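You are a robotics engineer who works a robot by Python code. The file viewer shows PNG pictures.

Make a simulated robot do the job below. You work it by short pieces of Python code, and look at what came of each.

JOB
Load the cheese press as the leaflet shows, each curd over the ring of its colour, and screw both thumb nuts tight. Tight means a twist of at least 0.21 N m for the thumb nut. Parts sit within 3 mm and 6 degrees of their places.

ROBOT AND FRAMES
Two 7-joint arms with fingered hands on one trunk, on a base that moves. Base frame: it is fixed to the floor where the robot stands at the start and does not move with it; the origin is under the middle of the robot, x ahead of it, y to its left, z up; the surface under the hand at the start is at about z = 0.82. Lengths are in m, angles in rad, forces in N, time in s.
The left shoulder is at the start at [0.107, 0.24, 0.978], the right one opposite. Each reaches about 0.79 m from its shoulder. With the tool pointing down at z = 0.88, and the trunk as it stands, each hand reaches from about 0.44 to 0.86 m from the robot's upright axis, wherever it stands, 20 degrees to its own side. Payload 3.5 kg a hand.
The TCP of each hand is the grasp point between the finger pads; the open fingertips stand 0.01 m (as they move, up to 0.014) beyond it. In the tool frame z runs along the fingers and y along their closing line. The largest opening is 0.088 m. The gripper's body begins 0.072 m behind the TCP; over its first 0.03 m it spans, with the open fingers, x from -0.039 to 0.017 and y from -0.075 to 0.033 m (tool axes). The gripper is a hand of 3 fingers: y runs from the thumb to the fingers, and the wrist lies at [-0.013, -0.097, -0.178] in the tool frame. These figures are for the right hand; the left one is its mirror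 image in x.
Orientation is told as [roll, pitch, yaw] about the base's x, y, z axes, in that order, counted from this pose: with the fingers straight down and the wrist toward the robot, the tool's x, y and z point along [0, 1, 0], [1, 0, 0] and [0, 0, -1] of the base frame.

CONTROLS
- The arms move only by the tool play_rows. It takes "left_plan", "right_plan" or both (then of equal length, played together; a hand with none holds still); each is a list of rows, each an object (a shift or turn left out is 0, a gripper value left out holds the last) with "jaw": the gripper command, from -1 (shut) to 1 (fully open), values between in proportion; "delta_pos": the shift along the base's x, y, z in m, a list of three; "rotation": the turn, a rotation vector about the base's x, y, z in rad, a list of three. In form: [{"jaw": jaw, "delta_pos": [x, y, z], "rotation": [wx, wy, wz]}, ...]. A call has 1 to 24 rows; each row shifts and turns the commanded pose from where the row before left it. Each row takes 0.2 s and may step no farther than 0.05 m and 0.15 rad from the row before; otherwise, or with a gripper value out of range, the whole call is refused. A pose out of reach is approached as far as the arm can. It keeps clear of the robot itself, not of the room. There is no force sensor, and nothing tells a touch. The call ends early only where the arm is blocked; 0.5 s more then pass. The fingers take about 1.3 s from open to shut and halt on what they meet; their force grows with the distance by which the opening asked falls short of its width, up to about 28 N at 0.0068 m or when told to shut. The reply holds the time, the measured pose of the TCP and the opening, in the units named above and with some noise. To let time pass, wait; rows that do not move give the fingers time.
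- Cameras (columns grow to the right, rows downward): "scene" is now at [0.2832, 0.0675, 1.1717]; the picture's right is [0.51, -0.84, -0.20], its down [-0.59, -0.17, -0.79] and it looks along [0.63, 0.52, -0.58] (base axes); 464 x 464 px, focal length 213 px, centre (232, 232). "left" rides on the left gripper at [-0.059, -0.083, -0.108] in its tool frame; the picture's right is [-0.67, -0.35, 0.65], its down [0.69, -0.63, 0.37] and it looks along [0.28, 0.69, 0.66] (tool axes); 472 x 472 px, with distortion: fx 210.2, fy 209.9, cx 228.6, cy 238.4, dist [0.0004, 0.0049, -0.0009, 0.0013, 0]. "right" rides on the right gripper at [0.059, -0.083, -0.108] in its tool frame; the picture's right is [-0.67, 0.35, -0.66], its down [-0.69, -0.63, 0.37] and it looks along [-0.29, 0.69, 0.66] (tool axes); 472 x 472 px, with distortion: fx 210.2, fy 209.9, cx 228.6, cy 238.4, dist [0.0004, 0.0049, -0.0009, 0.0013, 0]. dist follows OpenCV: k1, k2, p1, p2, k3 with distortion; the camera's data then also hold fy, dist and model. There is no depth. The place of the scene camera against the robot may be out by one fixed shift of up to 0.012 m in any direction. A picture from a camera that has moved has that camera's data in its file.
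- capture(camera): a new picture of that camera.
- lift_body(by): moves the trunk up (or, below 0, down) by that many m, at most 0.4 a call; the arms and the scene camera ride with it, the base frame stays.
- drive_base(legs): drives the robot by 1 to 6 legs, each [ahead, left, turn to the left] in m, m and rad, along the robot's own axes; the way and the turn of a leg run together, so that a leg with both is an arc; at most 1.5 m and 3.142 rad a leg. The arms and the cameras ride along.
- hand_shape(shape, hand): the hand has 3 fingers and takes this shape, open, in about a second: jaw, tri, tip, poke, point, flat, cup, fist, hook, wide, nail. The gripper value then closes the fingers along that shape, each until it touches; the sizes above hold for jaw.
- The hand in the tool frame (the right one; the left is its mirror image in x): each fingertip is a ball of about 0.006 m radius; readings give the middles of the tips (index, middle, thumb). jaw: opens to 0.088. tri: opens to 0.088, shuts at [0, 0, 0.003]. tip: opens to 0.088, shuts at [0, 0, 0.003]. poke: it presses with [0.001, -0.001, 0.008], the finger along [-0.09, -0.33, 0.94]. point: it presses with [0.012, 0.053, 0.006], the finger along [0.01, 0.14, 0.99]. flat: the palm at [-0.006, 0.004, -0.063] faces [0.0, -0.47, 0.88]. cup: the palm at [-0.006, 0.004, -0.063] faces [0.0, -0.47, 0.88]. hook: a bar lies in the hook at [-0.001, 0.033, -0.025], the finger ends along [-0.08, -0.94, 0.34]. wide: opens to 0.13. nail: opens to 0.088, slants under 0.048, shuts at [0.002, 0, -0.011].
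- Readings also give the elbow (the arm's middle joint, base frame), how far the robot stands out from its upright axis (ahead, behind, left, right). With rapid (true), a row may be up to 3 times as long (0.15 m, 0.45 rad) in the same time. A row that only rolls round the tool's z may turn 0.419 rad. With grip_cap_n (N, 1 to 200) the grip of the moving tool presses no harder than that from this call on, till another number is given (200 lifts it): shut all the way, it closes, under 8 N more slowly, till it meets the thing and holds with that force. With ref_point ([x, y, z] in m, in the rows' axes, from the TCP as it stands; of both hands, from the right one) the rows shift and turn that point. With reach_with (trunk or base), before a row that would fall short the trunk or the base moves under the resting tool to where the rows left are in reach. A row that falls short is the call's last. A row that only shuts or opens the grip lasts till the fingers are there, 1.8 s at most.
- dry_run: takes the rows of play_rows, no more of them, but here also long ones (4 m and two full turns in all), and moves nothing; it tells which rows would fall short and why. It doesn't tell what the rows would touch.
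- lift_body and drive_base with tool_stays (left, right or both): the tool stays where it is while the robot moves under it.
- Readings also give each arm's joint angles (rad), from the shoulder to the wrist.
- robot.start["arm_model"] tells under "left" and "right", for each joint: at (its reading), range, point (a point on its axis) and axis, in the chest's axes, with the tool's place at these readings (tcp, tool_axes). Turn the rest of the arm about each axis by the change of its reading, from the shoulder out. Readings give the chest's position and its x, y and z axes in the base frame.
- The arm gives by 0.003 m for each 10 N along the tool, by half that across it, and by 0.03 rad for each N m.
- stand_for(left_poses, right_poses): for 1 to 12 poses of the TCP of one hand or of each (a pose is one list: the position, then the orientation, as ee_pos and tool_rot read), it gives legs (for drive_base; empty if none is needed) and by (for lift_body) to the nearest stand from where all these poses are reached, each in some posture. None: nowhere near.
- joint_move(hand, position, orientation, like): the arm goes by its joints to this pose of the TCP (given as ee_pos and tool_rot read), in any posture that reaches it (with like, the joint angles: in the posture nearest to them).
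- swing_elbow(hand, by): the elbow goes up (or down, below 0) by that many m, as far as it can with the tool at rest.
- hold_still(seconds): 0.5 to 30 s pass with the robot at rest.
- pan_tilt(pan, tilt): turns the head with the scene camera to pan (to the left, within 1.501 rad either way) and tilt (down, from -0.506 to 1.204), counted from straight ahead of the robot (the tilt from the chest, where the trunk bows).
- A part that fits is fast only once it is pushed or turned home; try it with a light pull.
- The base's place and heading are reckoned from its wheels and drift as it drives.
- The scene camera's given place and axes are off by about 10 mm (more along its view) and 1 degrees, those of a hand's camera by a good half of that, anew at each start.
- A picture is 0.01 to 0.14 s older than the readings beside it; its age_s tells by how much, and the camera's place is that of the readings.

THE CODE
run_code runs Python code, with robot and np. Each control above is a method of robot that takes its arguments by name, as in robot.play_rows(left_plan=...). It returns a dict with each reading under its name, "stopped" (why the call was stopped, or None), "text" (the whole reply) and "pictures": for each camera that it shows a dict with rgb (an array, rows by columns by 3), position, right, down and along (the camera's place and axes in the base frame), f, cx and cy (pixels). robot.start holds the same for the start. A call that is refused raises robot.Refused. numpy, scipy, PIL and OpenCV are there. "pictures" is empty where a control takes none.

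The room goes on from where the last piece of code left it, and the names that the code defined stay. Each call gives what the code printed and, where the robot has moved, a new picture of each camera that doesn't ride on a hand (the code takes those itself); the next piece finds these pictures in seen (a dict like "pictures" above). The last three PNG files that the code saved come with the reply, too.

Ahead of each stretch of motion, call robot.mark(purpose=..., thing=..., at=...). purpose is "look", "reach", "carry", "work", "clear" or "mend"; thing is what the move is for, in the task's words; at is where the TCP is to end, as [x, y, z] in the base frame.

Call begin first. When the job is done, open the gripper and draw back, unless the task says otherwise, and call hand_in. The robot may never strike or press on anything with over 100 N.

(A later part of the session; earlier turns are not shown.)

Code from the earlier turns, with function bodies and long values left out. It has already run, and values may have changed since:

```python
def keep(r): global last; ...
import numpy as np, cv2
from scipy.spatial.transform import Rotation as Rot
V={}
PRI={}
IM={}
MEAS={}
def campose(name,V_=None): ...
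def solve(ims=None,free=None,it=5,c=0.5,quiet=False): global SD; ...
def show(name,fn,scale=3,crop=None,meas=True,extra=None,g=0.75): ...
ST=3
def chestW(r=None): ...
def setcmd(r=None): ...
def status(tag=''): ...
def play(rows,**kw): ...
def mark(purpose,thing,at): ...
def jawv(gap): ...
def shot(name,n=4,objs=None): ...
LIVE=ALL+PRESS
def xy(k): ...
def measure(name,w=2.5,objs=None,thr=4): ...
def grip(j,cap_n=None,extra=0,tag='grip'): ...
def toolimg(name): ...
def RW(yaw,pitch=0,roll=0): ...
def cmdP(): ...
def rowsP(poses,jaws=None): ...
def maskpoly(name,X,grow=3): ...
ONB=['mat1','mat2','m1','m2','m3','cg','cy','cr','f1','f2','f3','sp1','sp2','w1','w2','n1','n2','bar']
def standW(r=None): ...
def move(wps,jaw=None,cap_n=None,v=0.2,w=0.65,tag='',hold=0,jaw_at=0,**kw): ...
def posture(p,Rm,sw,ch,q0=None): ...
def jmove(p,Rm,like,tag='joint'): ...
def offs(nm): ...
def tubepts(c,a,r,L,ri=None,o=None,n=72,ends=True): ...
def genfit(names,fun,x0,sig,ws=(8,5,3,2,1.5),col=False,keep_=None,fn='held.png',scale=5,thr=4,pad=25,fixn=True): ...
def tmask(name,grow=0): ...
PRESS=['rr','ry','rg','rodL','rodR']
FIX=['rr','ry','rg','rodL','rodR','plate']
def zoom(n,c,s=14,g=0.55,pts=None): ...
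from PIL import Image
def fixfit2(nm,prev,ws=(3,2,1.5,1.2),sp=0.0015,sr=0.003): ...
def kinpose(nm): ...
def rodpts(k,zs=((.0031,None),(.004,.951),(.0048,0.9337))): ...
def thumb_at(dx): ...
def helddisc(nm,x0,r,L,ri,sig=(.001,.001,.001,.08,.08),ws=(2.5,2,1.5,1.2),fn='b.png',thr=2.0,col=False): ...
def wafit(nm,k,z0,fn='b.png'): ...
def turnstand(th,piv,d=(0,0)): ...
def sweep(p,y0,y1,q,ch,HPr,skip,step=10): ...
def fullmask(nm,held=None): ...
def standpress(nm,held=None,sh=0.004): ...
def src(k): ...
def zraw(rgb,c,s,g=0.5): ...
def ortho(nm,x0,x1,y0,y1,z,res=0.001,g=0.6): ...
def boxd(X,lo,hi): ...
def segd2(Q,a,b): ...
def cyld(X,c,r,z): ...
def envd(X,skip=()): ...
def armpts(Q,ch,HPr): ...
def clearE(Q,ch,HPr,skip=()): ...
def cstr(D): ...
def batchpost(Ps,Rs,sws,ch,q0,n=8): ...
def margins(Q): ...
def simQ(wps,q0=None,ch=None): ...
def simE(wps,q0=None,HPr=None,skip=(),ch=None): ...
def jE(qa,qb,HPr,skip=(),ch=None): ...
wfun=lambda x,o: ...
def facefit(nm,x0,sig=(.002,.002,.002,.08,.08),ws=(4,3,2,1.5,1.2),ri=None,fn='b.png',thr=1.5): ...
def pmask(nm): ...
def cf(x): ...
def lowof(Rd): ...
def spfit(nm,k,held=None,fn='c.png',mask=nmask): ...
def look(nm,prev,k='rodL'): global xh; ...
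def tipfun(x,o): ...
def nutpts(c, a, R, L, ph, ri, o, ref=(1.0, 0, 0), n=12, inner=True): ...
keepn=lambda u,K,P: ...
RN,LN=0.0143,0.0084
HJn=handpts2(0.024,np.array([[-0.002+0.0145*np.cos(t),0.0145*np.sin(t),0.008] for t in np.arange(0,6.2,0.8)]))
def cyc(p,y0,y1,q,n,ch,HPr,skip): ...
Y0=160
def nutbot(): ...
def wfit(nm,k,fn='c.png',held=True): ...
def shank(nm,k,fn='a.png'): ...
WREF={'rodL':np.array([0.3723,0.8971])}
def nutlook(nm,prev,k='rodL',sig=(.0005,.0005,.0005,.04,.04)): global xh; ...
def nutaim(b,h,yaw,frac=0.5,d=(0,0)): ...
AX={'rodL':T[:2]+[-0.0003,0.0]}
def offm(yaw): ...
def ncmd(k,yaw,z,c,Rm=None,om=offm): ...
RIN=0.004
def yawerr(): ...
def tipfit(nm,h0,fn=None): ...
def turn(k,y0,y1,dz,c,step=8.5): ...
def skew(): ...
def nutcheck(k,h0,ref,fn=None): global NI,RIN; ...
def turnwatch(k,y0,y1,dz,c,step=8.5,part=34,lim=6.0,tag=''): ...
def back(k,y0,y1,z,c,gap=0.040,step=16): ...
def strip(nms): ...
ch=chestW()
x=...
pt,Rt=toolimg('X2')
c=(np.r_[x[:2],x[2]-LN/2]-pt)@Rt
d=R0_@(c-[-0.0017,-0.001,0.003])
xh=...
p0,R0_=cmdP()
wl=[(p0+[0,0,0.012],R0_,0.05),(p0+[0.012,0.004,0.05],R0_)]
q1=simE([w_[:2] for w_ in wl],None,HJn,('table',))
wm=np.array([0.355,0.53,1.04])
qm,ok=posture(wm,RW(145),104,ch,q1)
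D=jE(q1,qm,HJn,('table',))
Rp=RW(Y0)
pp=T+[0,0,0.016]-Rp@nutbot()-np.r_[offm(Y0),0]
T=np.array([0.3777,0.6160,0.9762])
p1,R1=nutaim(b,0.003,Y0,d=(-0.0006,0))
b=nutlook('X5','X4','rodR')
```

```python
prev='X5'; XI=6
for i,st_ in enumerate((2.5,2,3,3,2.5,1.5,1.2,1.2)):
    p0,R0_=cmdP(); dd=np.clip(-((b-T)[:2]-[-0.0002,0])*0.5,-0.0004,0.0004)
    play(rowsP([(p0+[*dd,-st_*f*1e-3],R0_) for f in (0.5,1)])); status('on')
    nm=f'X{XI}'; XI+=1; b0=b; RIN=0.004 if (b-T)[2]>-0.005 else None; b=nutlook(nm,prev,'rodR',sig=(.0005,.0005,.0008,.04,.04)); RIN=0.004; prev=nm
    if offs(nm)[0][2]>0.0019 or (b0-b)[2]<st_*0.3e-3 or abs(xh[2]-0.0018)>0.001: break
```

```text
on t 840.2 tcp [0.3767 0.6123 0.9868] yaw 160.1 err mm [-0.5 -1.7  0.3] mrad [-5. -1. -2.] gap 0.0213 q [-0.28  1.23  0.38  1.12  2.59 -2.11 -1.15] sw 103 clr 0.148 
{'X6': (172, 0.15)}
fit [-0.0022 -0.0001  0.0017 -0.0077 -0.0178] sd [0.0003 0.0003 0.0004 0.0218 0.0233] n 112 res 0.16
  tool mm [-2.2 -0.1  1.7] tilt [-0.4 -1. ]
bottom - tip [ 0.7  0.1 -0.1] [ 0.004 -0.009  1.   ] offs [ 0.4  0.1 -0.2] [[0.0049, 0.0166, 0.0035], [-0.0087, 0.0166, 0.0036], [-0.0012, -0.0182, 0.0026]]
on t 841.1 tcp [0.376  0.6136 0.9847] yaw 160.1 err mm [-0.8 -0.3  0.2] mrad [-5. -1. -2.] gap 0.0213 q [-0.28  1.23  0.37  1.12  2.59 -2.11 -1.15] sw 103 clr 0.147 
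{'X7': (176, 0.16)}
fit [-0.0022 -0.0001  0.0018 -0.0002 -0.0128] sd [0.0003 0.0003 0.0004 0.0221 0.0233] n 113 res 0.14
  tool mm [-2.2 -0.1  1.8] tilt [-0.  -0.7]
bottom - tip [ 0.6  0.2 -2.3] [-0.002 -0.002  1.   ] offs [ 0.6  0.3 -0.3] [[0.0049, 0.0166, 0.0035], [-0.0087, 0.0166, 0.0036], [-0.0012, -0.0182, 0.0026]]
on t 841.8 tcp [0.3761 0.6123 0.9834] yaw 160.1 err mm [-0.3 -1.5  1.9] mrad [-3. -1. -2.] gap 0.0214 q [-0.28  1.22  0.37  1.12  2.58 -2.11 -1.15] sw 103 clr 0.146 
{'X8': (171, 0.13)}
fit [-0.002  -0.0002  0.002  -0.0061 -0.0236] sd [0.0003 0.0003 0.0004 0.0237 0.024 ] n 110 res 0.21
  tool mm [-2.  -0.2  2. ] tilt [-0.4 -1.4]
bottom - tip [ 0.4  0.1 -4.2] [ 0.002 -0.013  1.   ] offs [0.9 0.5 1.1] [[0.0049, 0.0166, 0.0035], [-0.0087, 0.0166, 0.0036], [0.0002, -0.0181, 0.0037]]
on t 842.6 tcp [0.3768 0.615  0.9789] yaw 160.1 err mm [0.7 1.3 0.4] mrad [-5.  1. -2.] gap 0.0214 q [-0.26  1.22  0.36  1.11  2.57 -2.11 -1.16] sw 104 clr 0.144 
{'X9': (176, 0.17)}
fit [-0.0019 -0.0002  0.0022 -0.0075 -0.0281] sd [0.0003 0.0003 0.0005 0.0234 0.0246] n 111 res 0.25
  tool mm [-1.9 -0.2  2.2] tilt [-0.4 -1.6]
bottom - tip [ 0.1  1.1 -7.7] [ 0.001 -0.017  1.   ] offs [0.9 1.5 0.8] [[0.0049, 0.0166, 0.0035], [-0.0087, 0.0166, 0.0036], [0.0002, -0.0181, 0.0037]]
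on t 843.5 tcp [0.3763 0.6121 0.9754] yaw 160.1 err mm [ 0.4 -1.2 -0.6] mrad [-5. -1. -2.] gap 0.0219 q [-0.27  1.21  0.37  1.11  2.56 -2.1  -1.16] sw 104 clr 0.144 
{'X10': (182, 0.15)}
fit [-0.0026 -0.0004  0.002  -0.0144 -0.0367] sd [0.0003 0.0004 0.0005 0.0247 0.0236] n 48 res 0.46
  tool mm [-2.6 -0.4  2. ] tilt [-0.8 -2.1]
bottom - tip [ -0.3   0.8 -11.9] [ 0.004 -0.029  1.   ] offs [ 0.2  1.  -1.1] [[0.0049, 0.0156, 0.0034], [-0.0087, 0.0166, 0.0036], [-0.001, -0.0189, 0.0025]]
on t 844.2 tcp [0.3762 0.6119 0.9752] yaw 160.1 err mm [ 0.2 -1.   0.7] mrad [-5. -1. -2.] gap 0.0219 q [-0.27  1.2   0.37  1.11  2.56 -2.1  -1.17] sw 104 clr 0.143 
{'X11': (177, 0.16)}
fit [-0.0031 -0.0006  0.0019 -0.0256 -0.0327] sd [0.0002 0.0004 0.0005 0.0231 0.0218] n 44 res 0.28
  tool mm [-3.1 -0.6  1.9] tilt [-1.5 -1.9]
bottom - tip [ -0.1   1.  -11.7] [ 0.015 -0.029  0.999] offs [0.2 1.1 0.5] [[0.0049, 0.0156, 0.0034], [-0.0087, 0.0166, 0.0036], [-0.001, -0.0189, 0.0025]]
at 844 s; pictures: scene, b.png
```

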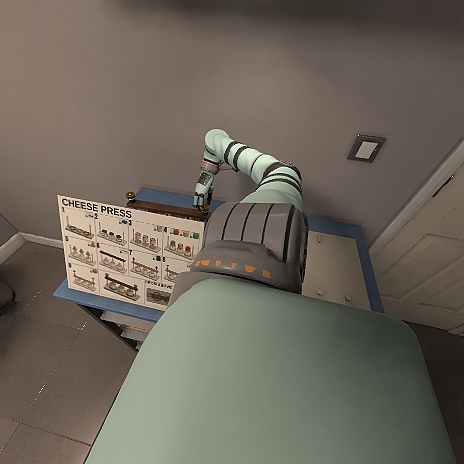

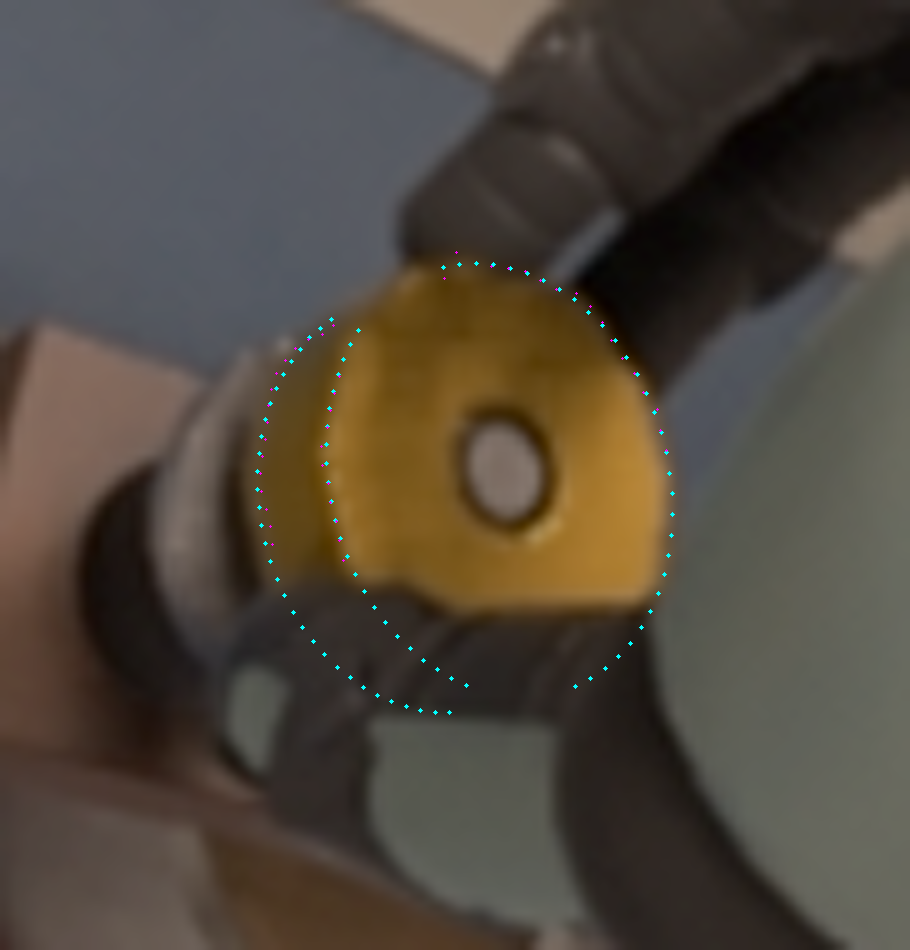

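```python
p0,R0_=cmdP(); cN=np.array([-0.0018,-0.001,0.0030]); AX['rodR']=T[:2]+[0.0,0.0]; print(p0,ncmd('rodR',Y0,p0[2],cN)[0])
AX['rodR']+= (p0-ncmd('rodR',Y0,p0[2],cN)[0])[:2]*0.7; print(AX)
mark('work','thumb nut',p0)
h=tipfit('X11',-0.0007)
turn('rodR',Y0,80,0.0007,cN); status(); b=nutlook('X12',None,'rodR') if False else None
turn('rodR',80,2,0.0004,cN); status()
nm,b,h=nutcheck('rodR',h+0.0005,None); REFR=nm; NR=[nm]
Image.fromarray(zoom(nm,(0,130,471,471),2.5,0.6)).save('a.png')
```

```text
[0.376  0.6129 0.9745] [0.3749 0.6136 0.9745]
{'rodL': array([0.3729, 0.8967]), 'rodR': array([0.3784, 0.6155])}
fit [-0.0005 -0.     -0.      0.0031] sd [0.0001 0.     0.     0.0001] n 32 res 0.17
  tip over nut top mm -0.51
 t 846.5 tcp [0.3755 0.6174 0.9744] yaw 79.9 err mm [-1.2  0.2  0.6] mrad [-3.  1.  2.] gap 0.0225 q [-0.72  0.97  0.65  1.74  1.66 -1.05 -0.05] sw 102 clr 0.074 
 t 849.0 tcp [0.3794 0.619  0.9745] yaw 2.0 err mm [-1.5  2.   1.1] mrad [-0.  5.  0.] gap 0.0209 q [-0.43  0.84  0.51  1.97  0.99 -1.96  1.94] sw 120 clr 0.045 
W105 t 849.0 tip 0.68 bottom-tip [  0.9  -0.1 -13.4] c [-2.1 -1.4  3.9] offs [-1.3  1.3  1.8] lag -0.4 img lag 1.4 skew -2.2 gap 0.0209
at 849 s; pictures: scene, b.png, a.png
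```

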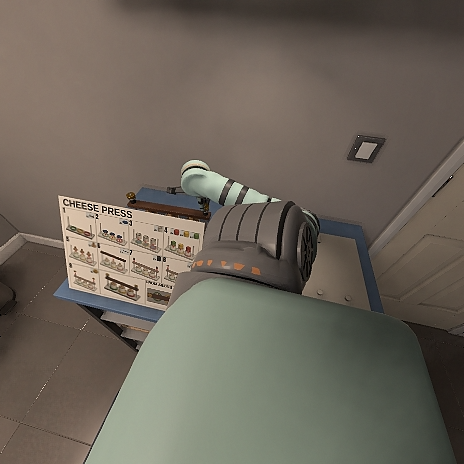

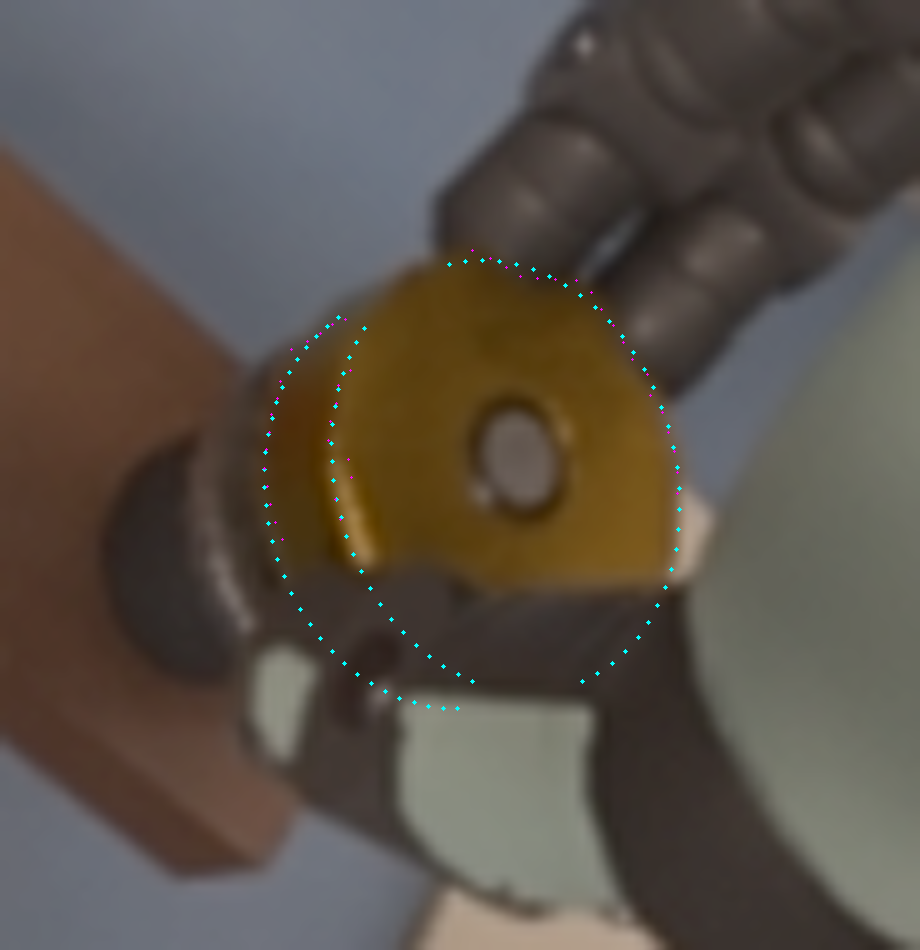

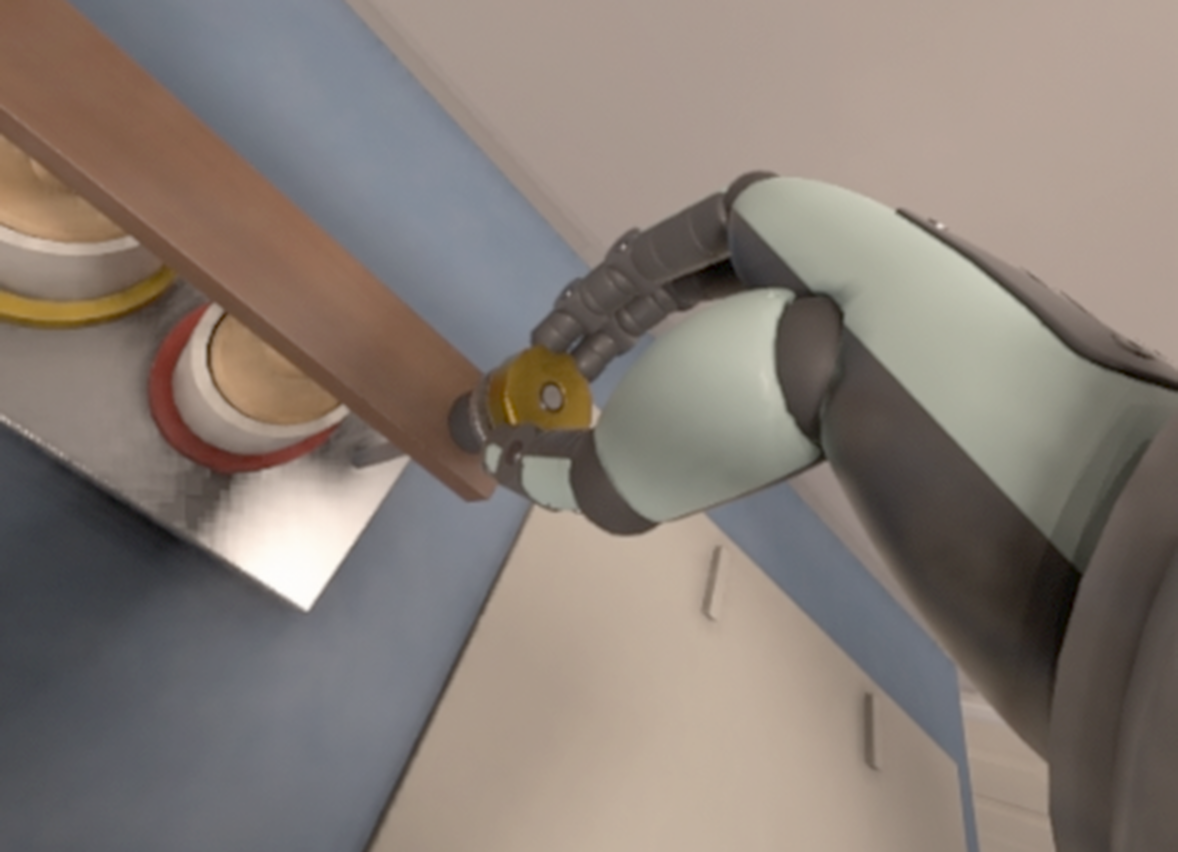

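```python
def leafnow(): 
    D,sw=clearE(np.array(last['right_joint angles']),chestW(),HJn); return D['leaf'][0],sw[0]
zr=0.9738; h=0.0003
for i in range(5):
    back('rodR',2,Y0,zr,cN); play([dict(jaw=-1.0)],grip_cap_n=8); l0=yawerr()
    turn('rodR',Y0,2,0.0006,cN); zr-=0.00055
    h0=h; nm,b,h=nutcheck('rodR',h+0.0005,REFR); NR.append(nm); print('   lag0 %.1f'%l0,'leaf %.3f sw %.0f'%leafnow())
    if yawerr()>l0+5 or abs(skew()+2.5)>3.5 or leafnow()[0]<0.025: break
Image.fromarray(np.hstack([zoom(n_,(208,275,240,310),7,0.6) for n_ in NR[-6:]])).save('a.png')
```

```text
W106 t 859.6 tip 1.10 bottom-tip [  1.9  -0.4 -15.1] c [-1.3 -0.1  3.1] offs [-1.6  0.2 -0.5] lag -5.4 img lag -1.0 skew -2.0 gap 0.023
   lag0 2.0 leaf 0.045 sw 113
W107 t 869.6 tip 1.50 bottom-tip [  0.  -0. -14.] c [-2.3 -1.1  4.2] offs [-2.4  1.5  2.2] lag -1.4 img lag -0.4 skew -1.5 gap 0.0219
   lag0 1.0 leaf 0.055 sw 105
W108 t 878.8 tip 2.68 bottom-tip [  0.9  -0.1 -14.8] c [-3.3 -1.8  4.9] offs [-0.8  2.5  2.7] lag -2.4 img lag 0.5 skew -3.5 gap 0.0217
   lag0 -2.0 leaf 0.056 sw 102
W109 t 888.7 tip 2.94 bottom-tip [  2.5  -0.3 -16.3] c [-1.7 -0.1  4.4] offs [-1.   0.8  1.2] lag -0.3 img lag 2.1 skew -3.1 gap 0.0229
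   lag0 0.0 leaf 0.052 sw 104
W110 t 898.5 tip 3.63 bottom-tip [  2.2  -0.7 -17.8] c [-3.2 -1.3  4.9] offs [-0.1  1.9  0.9] lag -8.4 img lag -3.8 skew -1.6 gap 0.0204
   lag0 -3.0 leaf 0.055 sw 102
at 898 s; pictures: scene, b.png, a.png
```

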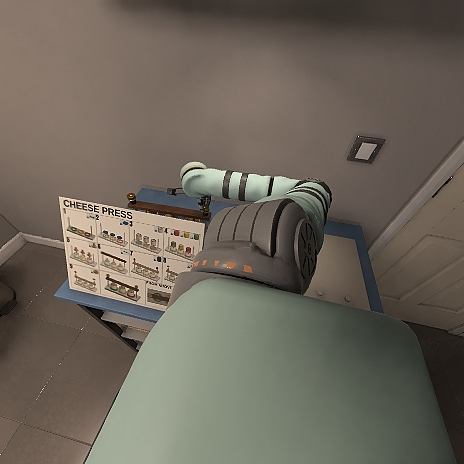

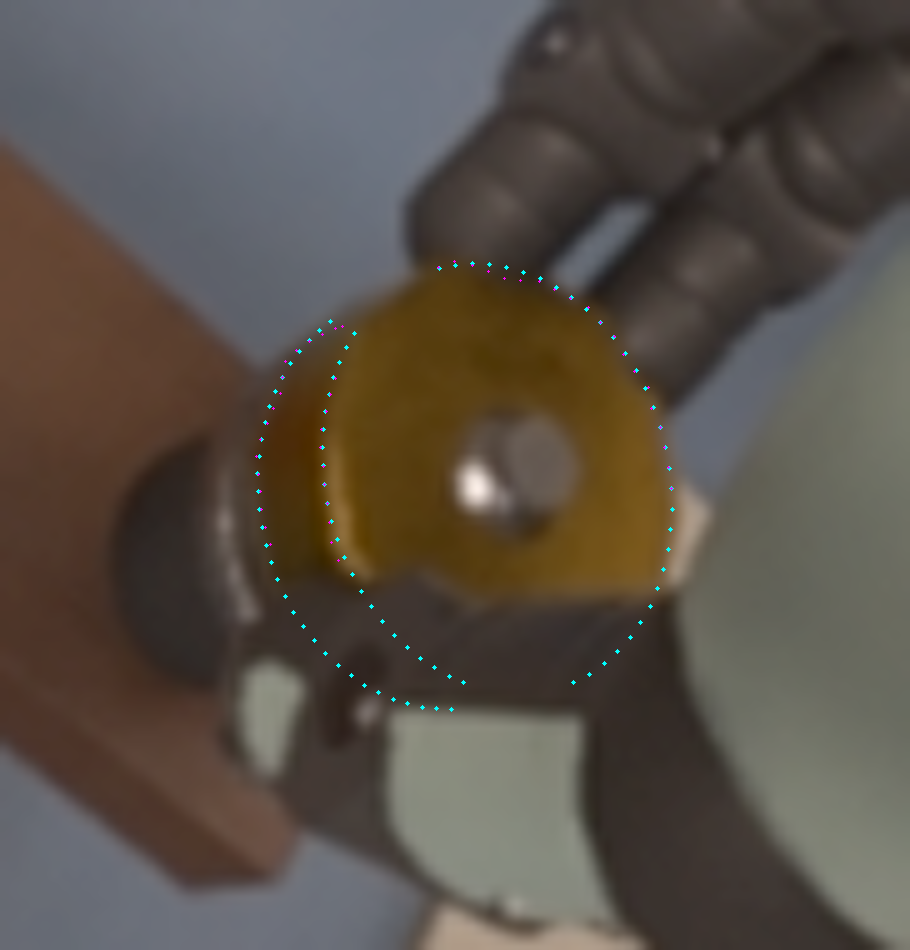

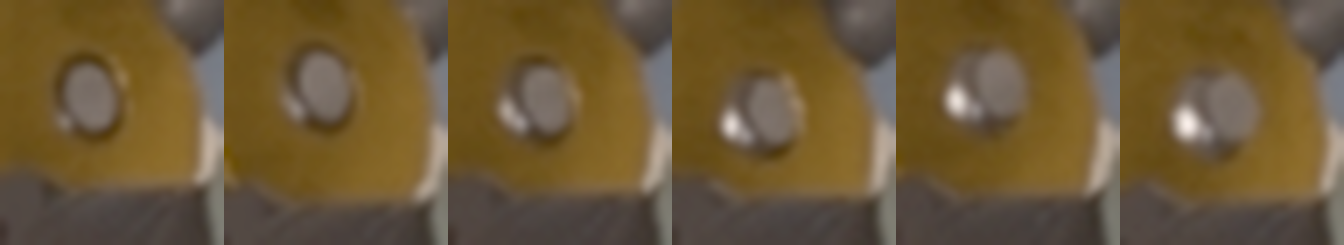

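```python
zr-=0.0008; BASE=[]
for i in range(2):
    back('rodR',2,Y0,zr,cN); play([dict(jaw=-1.0)],grip_cap_n=10); l0=yawerr(); print('lag0 %.1f skew %.1f'%(l0,skew()))
    o=turnwatch('rodR',Y0,2,0.0005,cN,part=40,lim=l0+6); BASE.append(o); zr-=0.0005
    h0=h; nm,b,h=nutcheck('rodR',h+0.0004,REFR if o[-1][0]<10 else None); NR.append(nm)
    if o[-1][0]>10 or yawerr()>l0+4 or abs(skew()+2.5)>3: break
```

```text
lag0 1.0 skew -2.8
   yaw 120 lag -0.6 skew -2.0 err [ 0.3 -0.4 -1.9] gap 0.023 [[0.0059, 0.0152, 0.003], [-0.0085, 0.0177, 0.0033], [0.0007, -0.0165, 0.0021]]
   yaw 81 lag -0.2 skew -2.3 err [-2.5  0.6 -1.8] gap 0.0236 [[0.0062, 0.0138, 0.0025], [-0.0085, 0.0174, 0.0028], [0.0011, -0.0176, 0.002]]
   yaw 42 lag 1.2 skew -3.0 err [-1.9  1.  -1.3] gap 0.0236 [[0.0062, 0.0138, 0.0025], [-0.0085, 0.0174, 0.0028], [0.0018, -0.018, 0.0028]]
   yaw 2 lag 0.6 skew -1.9 err [-1.1  2.3 -1. ] gap 0.0238 [[0.0062, 0.0138, 0.0025], [-0.0096, 0.0158, 0.0026], [0.0002, -0.0185, 0.0018]]
W111 t 910.3 tip 3.08 bottom-tip [  0.6  -0.4 -20.6] c [-3.3 -1.8  5.1] offs [-1.2  2.3 -0.6] lag 0.6 img lag 5.1 skew -1.9 gap 0.0238
lag0 -1.0 skew -1.8
   yaw 120 lag -3.6 skew -1.6 err [-0.3  0.4  0.6] gap 0.0215 [[0.0054, 0.0131, 0.0028], [-0.0096, 0.0162, 0.0034], [-0.0005, -0.0196, 0.0023]]
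   yaw 81 lag 0.8 skew -1.6 err [-1.1  1.5 -1.5] gap 0.0215 [[0.0054, 0.0131, 0.0028], [-0.0096, 0.0162, 0.0034], [-0.0005, -0.0196, 0.0023]]
   yaw 42 lag -4.8 skew -1.2 err [-1.   2.3  0.9] gap 0.0225 [[0.0054, 0.0131, 0.0028], [-0.0089, 0.016, 0.0032], [-0.0005, -0.0196, 0.0023]]
   yaw 2 lag -2.4 skew -1.1 err [-0.2  3.1  1.3] gap 0.022 [[0.0054, 0.0131, 0.0028], [-0.0086, 0.0155, 0.0031], [-0.0005, -0.0196, 0.0023]]
W112 t 921.8 tip 4.02 bottom-tip [  3.1  -0.8 -19. ] c [-3.5 -0.6  3.8] offs [0.1 2.1 0.2] lag -2.4 img lag -0.3 skew -1.1 gap 0.022
at 922 s; pictures: scene, b.png
```

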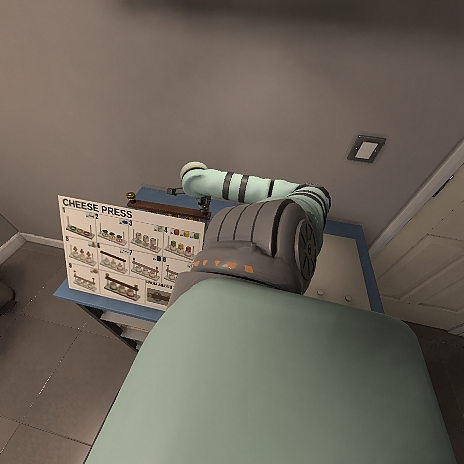

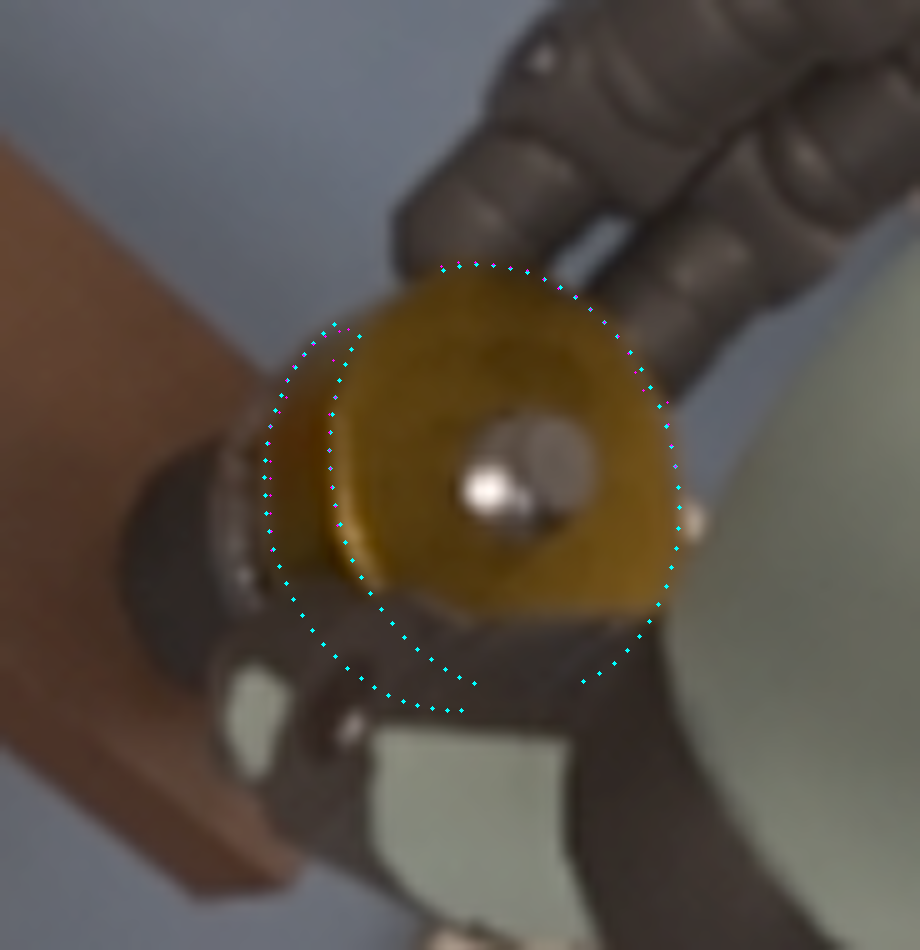

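```python
A_=ortho(REFR,0.25,0.65,0.15,0.85,0.825,res=0.0006); B_=ortho('W112',0.25,0.65,0.15,0.85,0.825,res=0.0006)
Image.fromarray(np.dstack([A_[...,0],B_[...,1],B_[...,2]])).save('a.png')
P_=rodpts('rodR',((.0031,0.9762),(.0144,.958),(.0098,.9356)))
show('W112','b.png',scale=4,crop=(0,190,280,400),extra=P_); show(REFR,'c.png',scale=4,crop=(0,190,280,400),extra=P_)
for n_ in NR: print(n_,kinpose(n_)[0].round(4),toolimg(n_)[0].round(4),(1000*Rot.from_matrix(toolimg(n_)[1]@kinpose(n_)[1].T).as_rotvec()).round(1))
```

```text
W105 [0.3794 0.619  0.9745] [0.3797 0.6182 0.9752] [-0.6 -0.1  1.7]
W106 [0.3792 0.6179 0.9721] [0.3794 0.6172 0.9727] [-0.4 -0.7  4.4]
W107 [0.38   0.6195 0.9739] [0.3786 0.6185 0.9749] [1.  0.3 1. ]
W108 [0.3812 0.6207 0.9747] [0.3801 0.6195 0.9748] [1.4 3.2 2.9]
W109 [0.3778 0.6175 0.9726] [0.3799 0.6178 0.9728] [-1.1  2.5  2.5]
W110 [0.3814 0.6208 0.9719] [0.3809 0.6189 0.9719] [-0.2 -1.3  4.6]
W111 [0.3799 0.6193 0.9687] [0.3797 0.6193 0.9691] [-0.8 -0.4  4.5]
W112 [0.3808 0.6201 0.9705] [0.381  0.6191 0.9695] [ 2.  -0.4  2.1]
at 922 s; pictures: a.png, b.png, c.png
```

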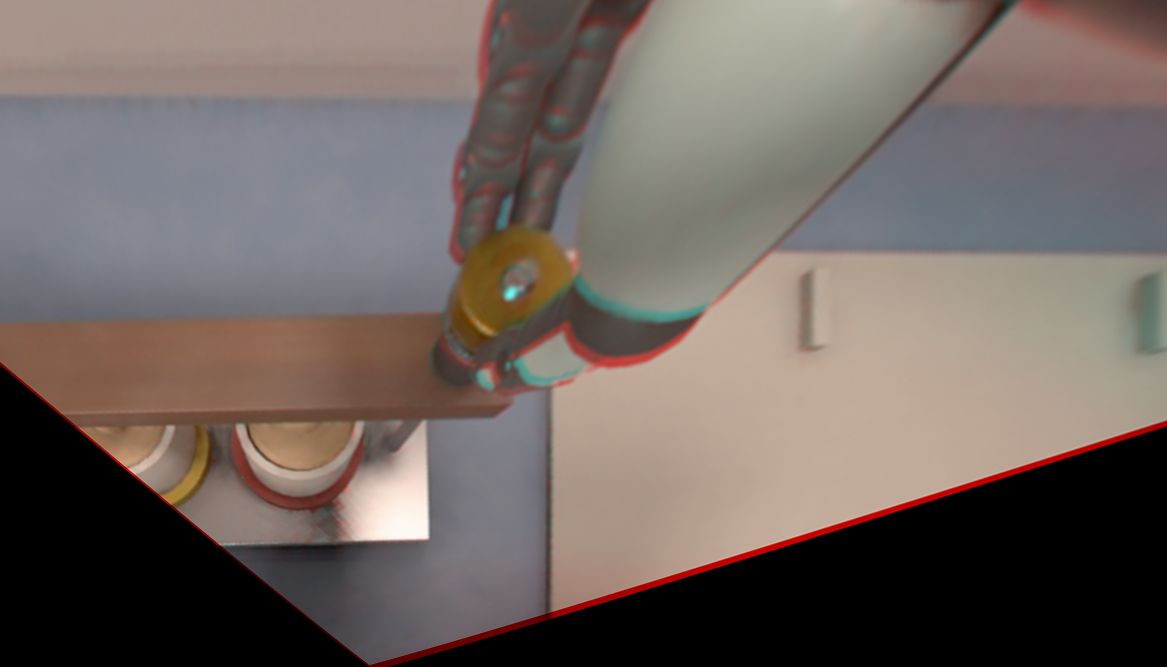

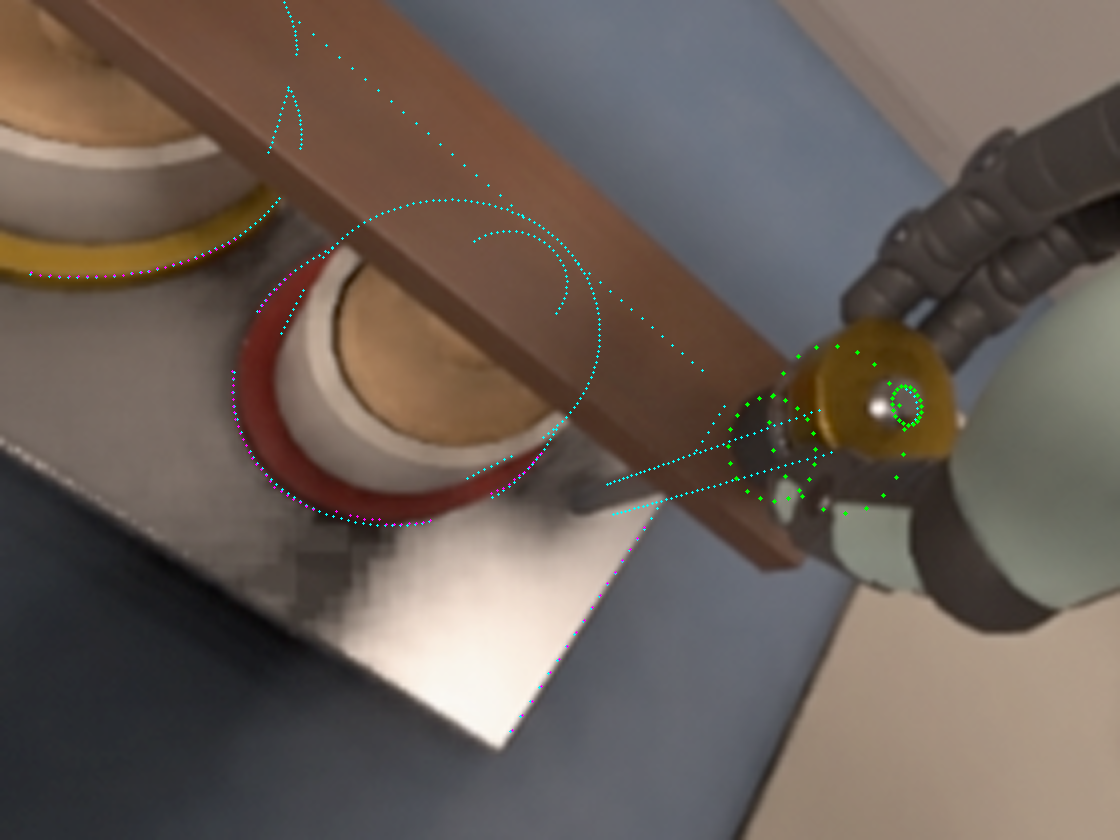

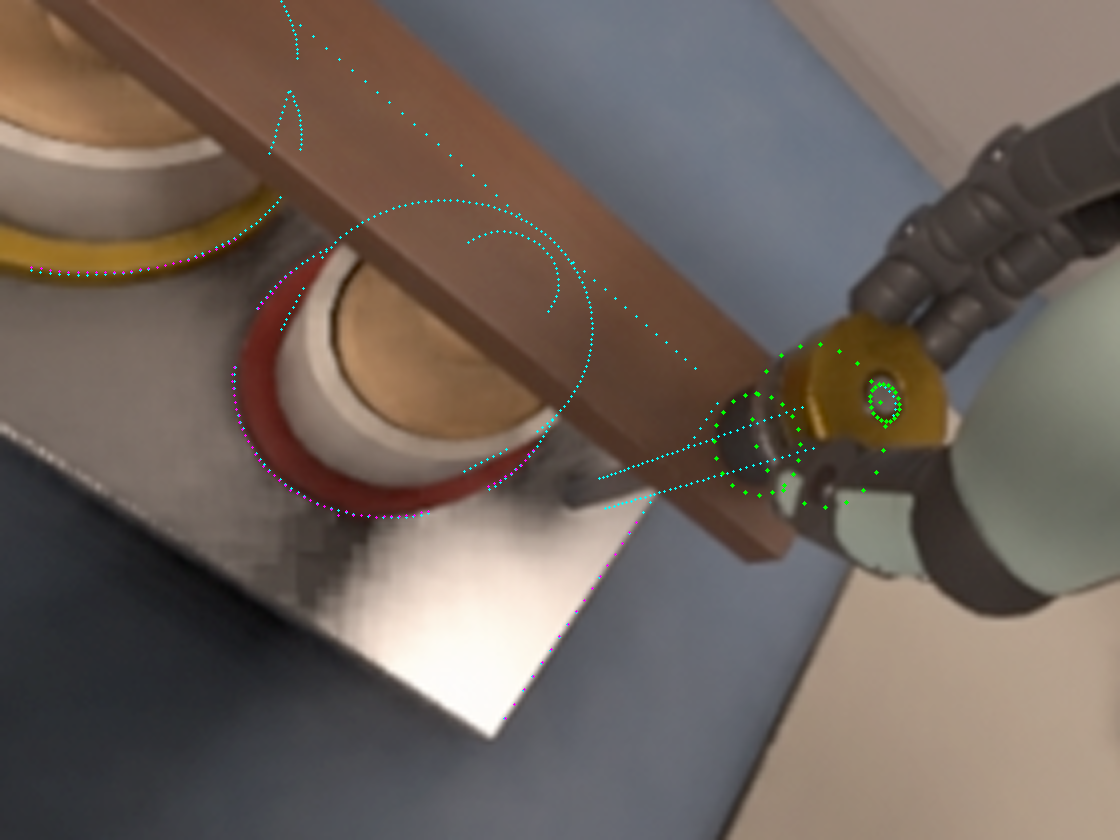

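```python
AX['rodR']+=[0,0.0006]
for i in range(2):
    back('rodR',2,Y0,zr,cN); play([dict(jaw=-1.0)],grip_cap_n=10); l0=yawerr(); print('lag0 %.1f skew %.1f'%(l0,skew()))
    o=turnwatch('rodR',Y0,2,0.0005,cN,part=40,lim=l0+6); BASE.append(o); zr-=0.0005
    h0=h; nm,b,h=nutcheck('rodR',h+0.0004,REFR if o[-1][0]<10 else None); NR.append(nm)
    if o[-1][0]>10 or yawerr()>l0+4 or abs(skew()+2.0)>2.5: break
Image.fromarray(np.hstack([zoom(n_,(208,275,240,310),7,0.6) for n_ in NR[-6:]])).save('a.png')
```

```text
lag0 -2.0 skew -2.9
   yaw 120 lag -3.6 skew -1.6 err [-1.8 -1.1  1.1] gap 0.0205 [[0.0044, 0.0115, 0.003], [-0.0093, 0.015, 0.0027], [-0.0008, -0.019, 0.0021]]
   yaw 81 lag 1.8 skew -1.3 err [-4.4  0.7  1.7] gap 0.02 [[0.0044, 0.0115, 0.003], [-0.0087, 0.0165, 0.0037], [-0.0008, -0.019, 0.0021]]
   yaw 42 lag 1.2 skew -7.5 err [-2.8  4.1  3.1] gap 0.0194 [[0.0047, 0.0078, 0.0017], [-0.0095, 0.0165, 0.0026], [0.0051, -0.0123, 0.0005]]
   yaw 2 lag 10.6 skew -4.9 err [-2.8  6.1  4.5] gap 0.0141 [[0.0046, 0.0015, 0.0], [-0.0092, 0.0191, 0.0069], [0.0026, -0.0099, 0.0007]]
W113 t 932.6 tip 2.32 bottom-tip [  1.6   3.8 -17. ] c [-3.3  0.2  3.4] offs [-2.1  5.7  2.4] lag 10.6 img lag 9.5 skew -4.9 gap 0.0141
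at 933 s; pictures: scene, b.png, a.png
```

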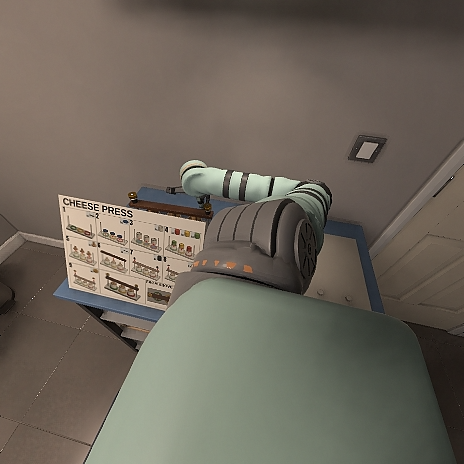

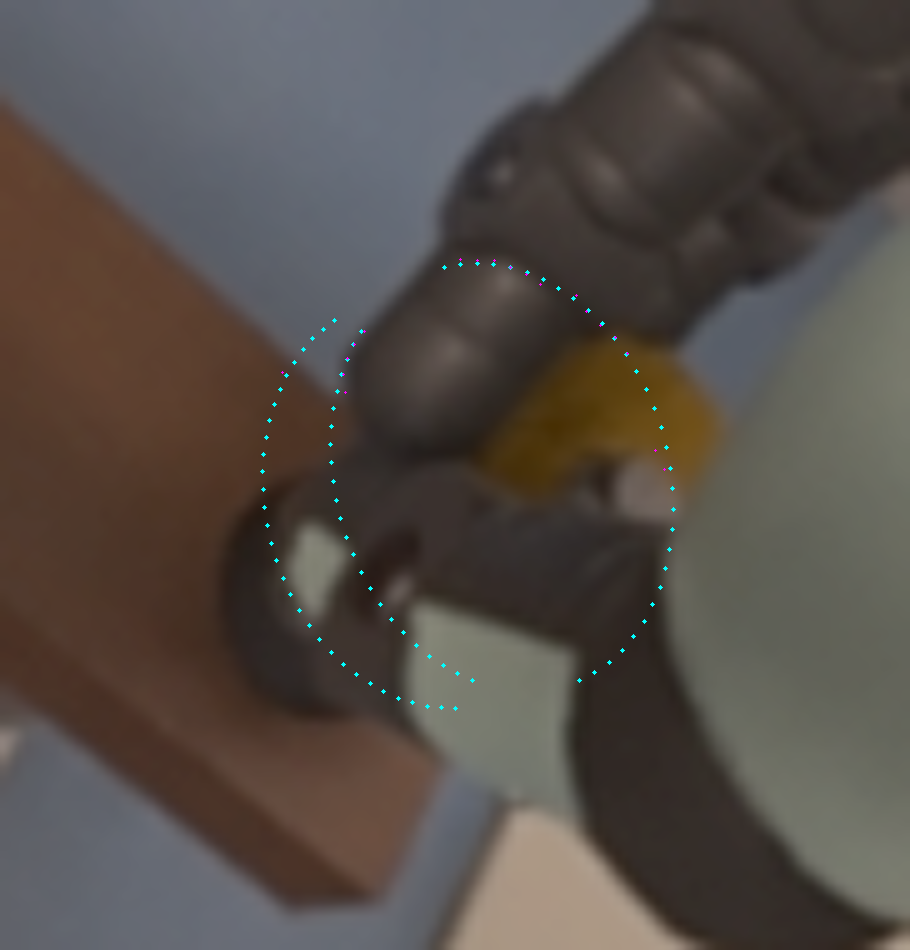

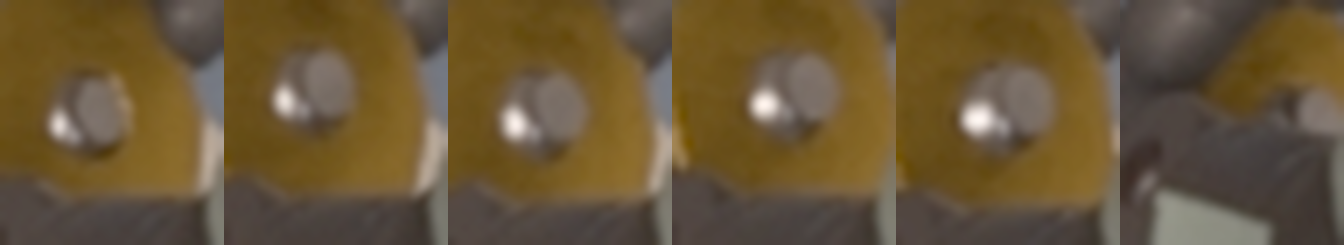

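```python
grip(jawv(0.044),10); setcmd()
shot('W114',objs=PRESS); fullmask('W114'); fixfit2('W114',REFR); print(offs('W114'))
A_=ortho(REFR,0.25,0.65,0.15,0.85,0.825,res=0.0006); B_=ortho('W114',0.25,0.65,0.15,0.85,0.825,res=0.0006)
Image.fromarray(np.dstack([A_[...,0],B_[...,1],B_[...,2]])).save('a.png')
show('W114','b.png',scale=4,crop=(0,190,280,400),extra=P_); NI=115
```

```text
grip t 934.3 tcp [0.3799 0.6164 0.9697] yaw 2.0 err mm [-1.  -1.2  1. ] mrad [ 2. -4. -1.] gap 0.045 q [-0.55  1.05  0.4   1.96  1.06 -1.82  2.09] sw 103 clr 0.058 
   tips [[0.0054, 0.0291, 0.0043], [-0.0095, 0.0276, 0.0039], [-0.0004, -0.0285, 0.002]]
{'W114': (39, 0.35)}
(array([ 0.0002, -0.0002, -0.0004]), array([0.0016, 0.0003, 0.    ]))
at 934 s; pictures: scene, a.png, b.png
```

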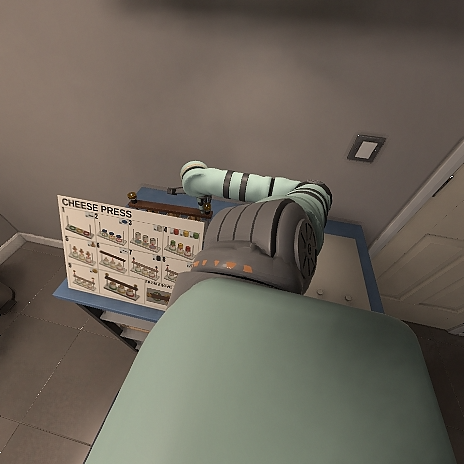

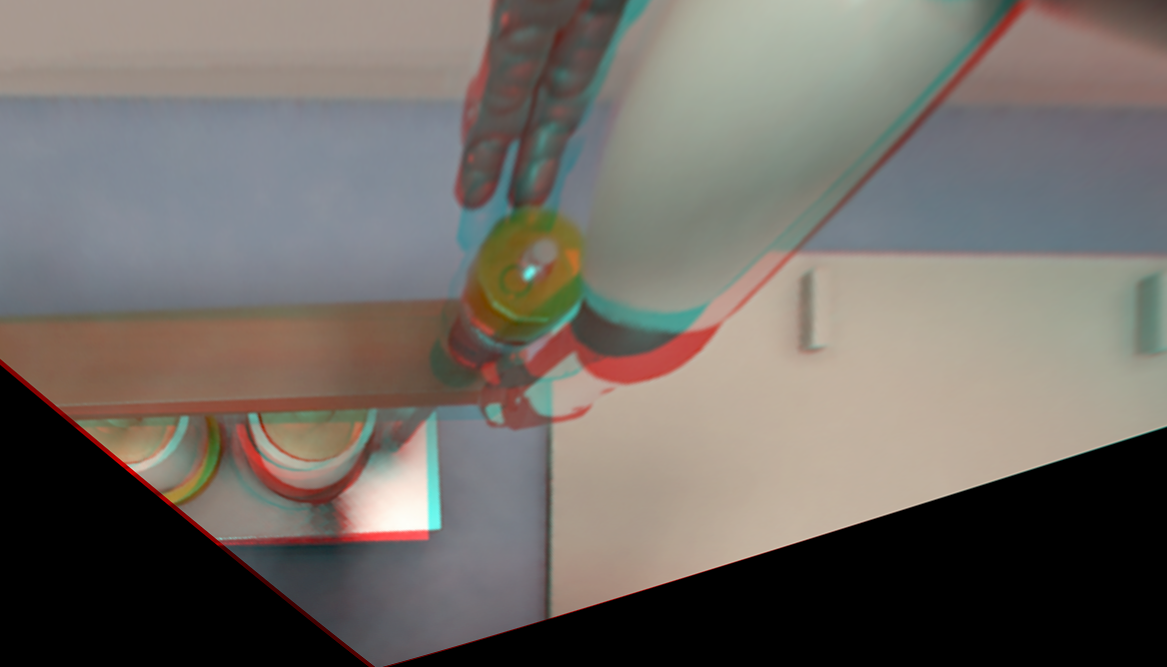

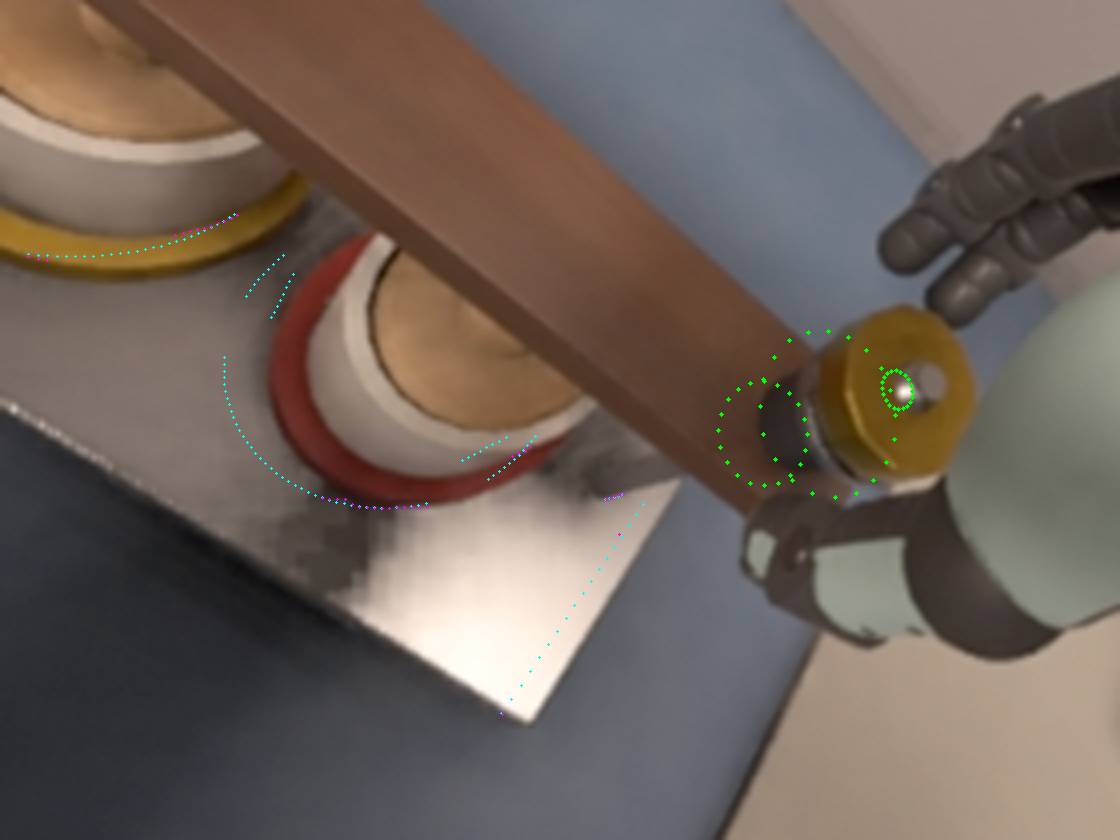

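```python
nm='W114'; print(standW())
for i in range(6): V[f'i{nm}_{i}']=V[f'i{REFR}_{i}']*0.7; PRI[f'i{nm}_{i}']=(V[f'i{nm}_{i}'],0.0004 if i<3 else 0.001)
turnstand(np.radians(-1.3),xy('rodR'),(-0.006,0.0065))
PRI[f'st{ST}_2']=(V[f'st{ST}_2'],0.02)
for w in (5,3,2,1.5,1.5):
    fullmask(nm); maskpoly(nm,tubepts(np.r_[xy('rodR'),0.966],[0,0,1.],0.016,0.012,None,campose(nm)[0])[0],3); MEAS[nm]=[]; measure(nm,w,objs=FIX); solve(ims=[nm],free=lambda a_:a_.startswith('i'+nm+'_') or a_.startswith(f'st{ST}_'),it=3,c=max(.4,w/4),quiet=w!=1.5)
print(standW()); show(nm,'b.png',scale=4,crop=(0,190,280,400),extra=P_)
tmask(nm); xh=helddisc(nm,np.array([-0.006,0.005,0.002,0,0]),RN,LN,None,sig=(.003,.003,.001,.01,.01),ws=(5,3,2,1.5,1.2),col=True,fn='a.png'); pt,Rt=toolimg(nm); print(pt+Rt@xh[:3],cmdP()[0],offs(nm))
```

```text
[-0.2537  0.4172 87.6358]
{'W114': (120, 0.23)}
{'W114': (121, 0.23)}
[-0.2659  0.4432 85.8161]
fit [-0.006   0.0037  0.0024 -0.0038 -0.0042] sd [0.0004 0.0006 0.0008 0.0093 0.0095] n 69 res 0.42
  tool mm [-6.   3.7  2.4] tilt [-0.2 -0.2]
[0.3768 0.6163 0.9676] [0.3737 0.6221 0.9697] (array([-0.0007,  0.0003,  0.0003]), array([0.0016, 0.0012, 0.0013]))
at 934 s; pictures: b.png, a.png
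```

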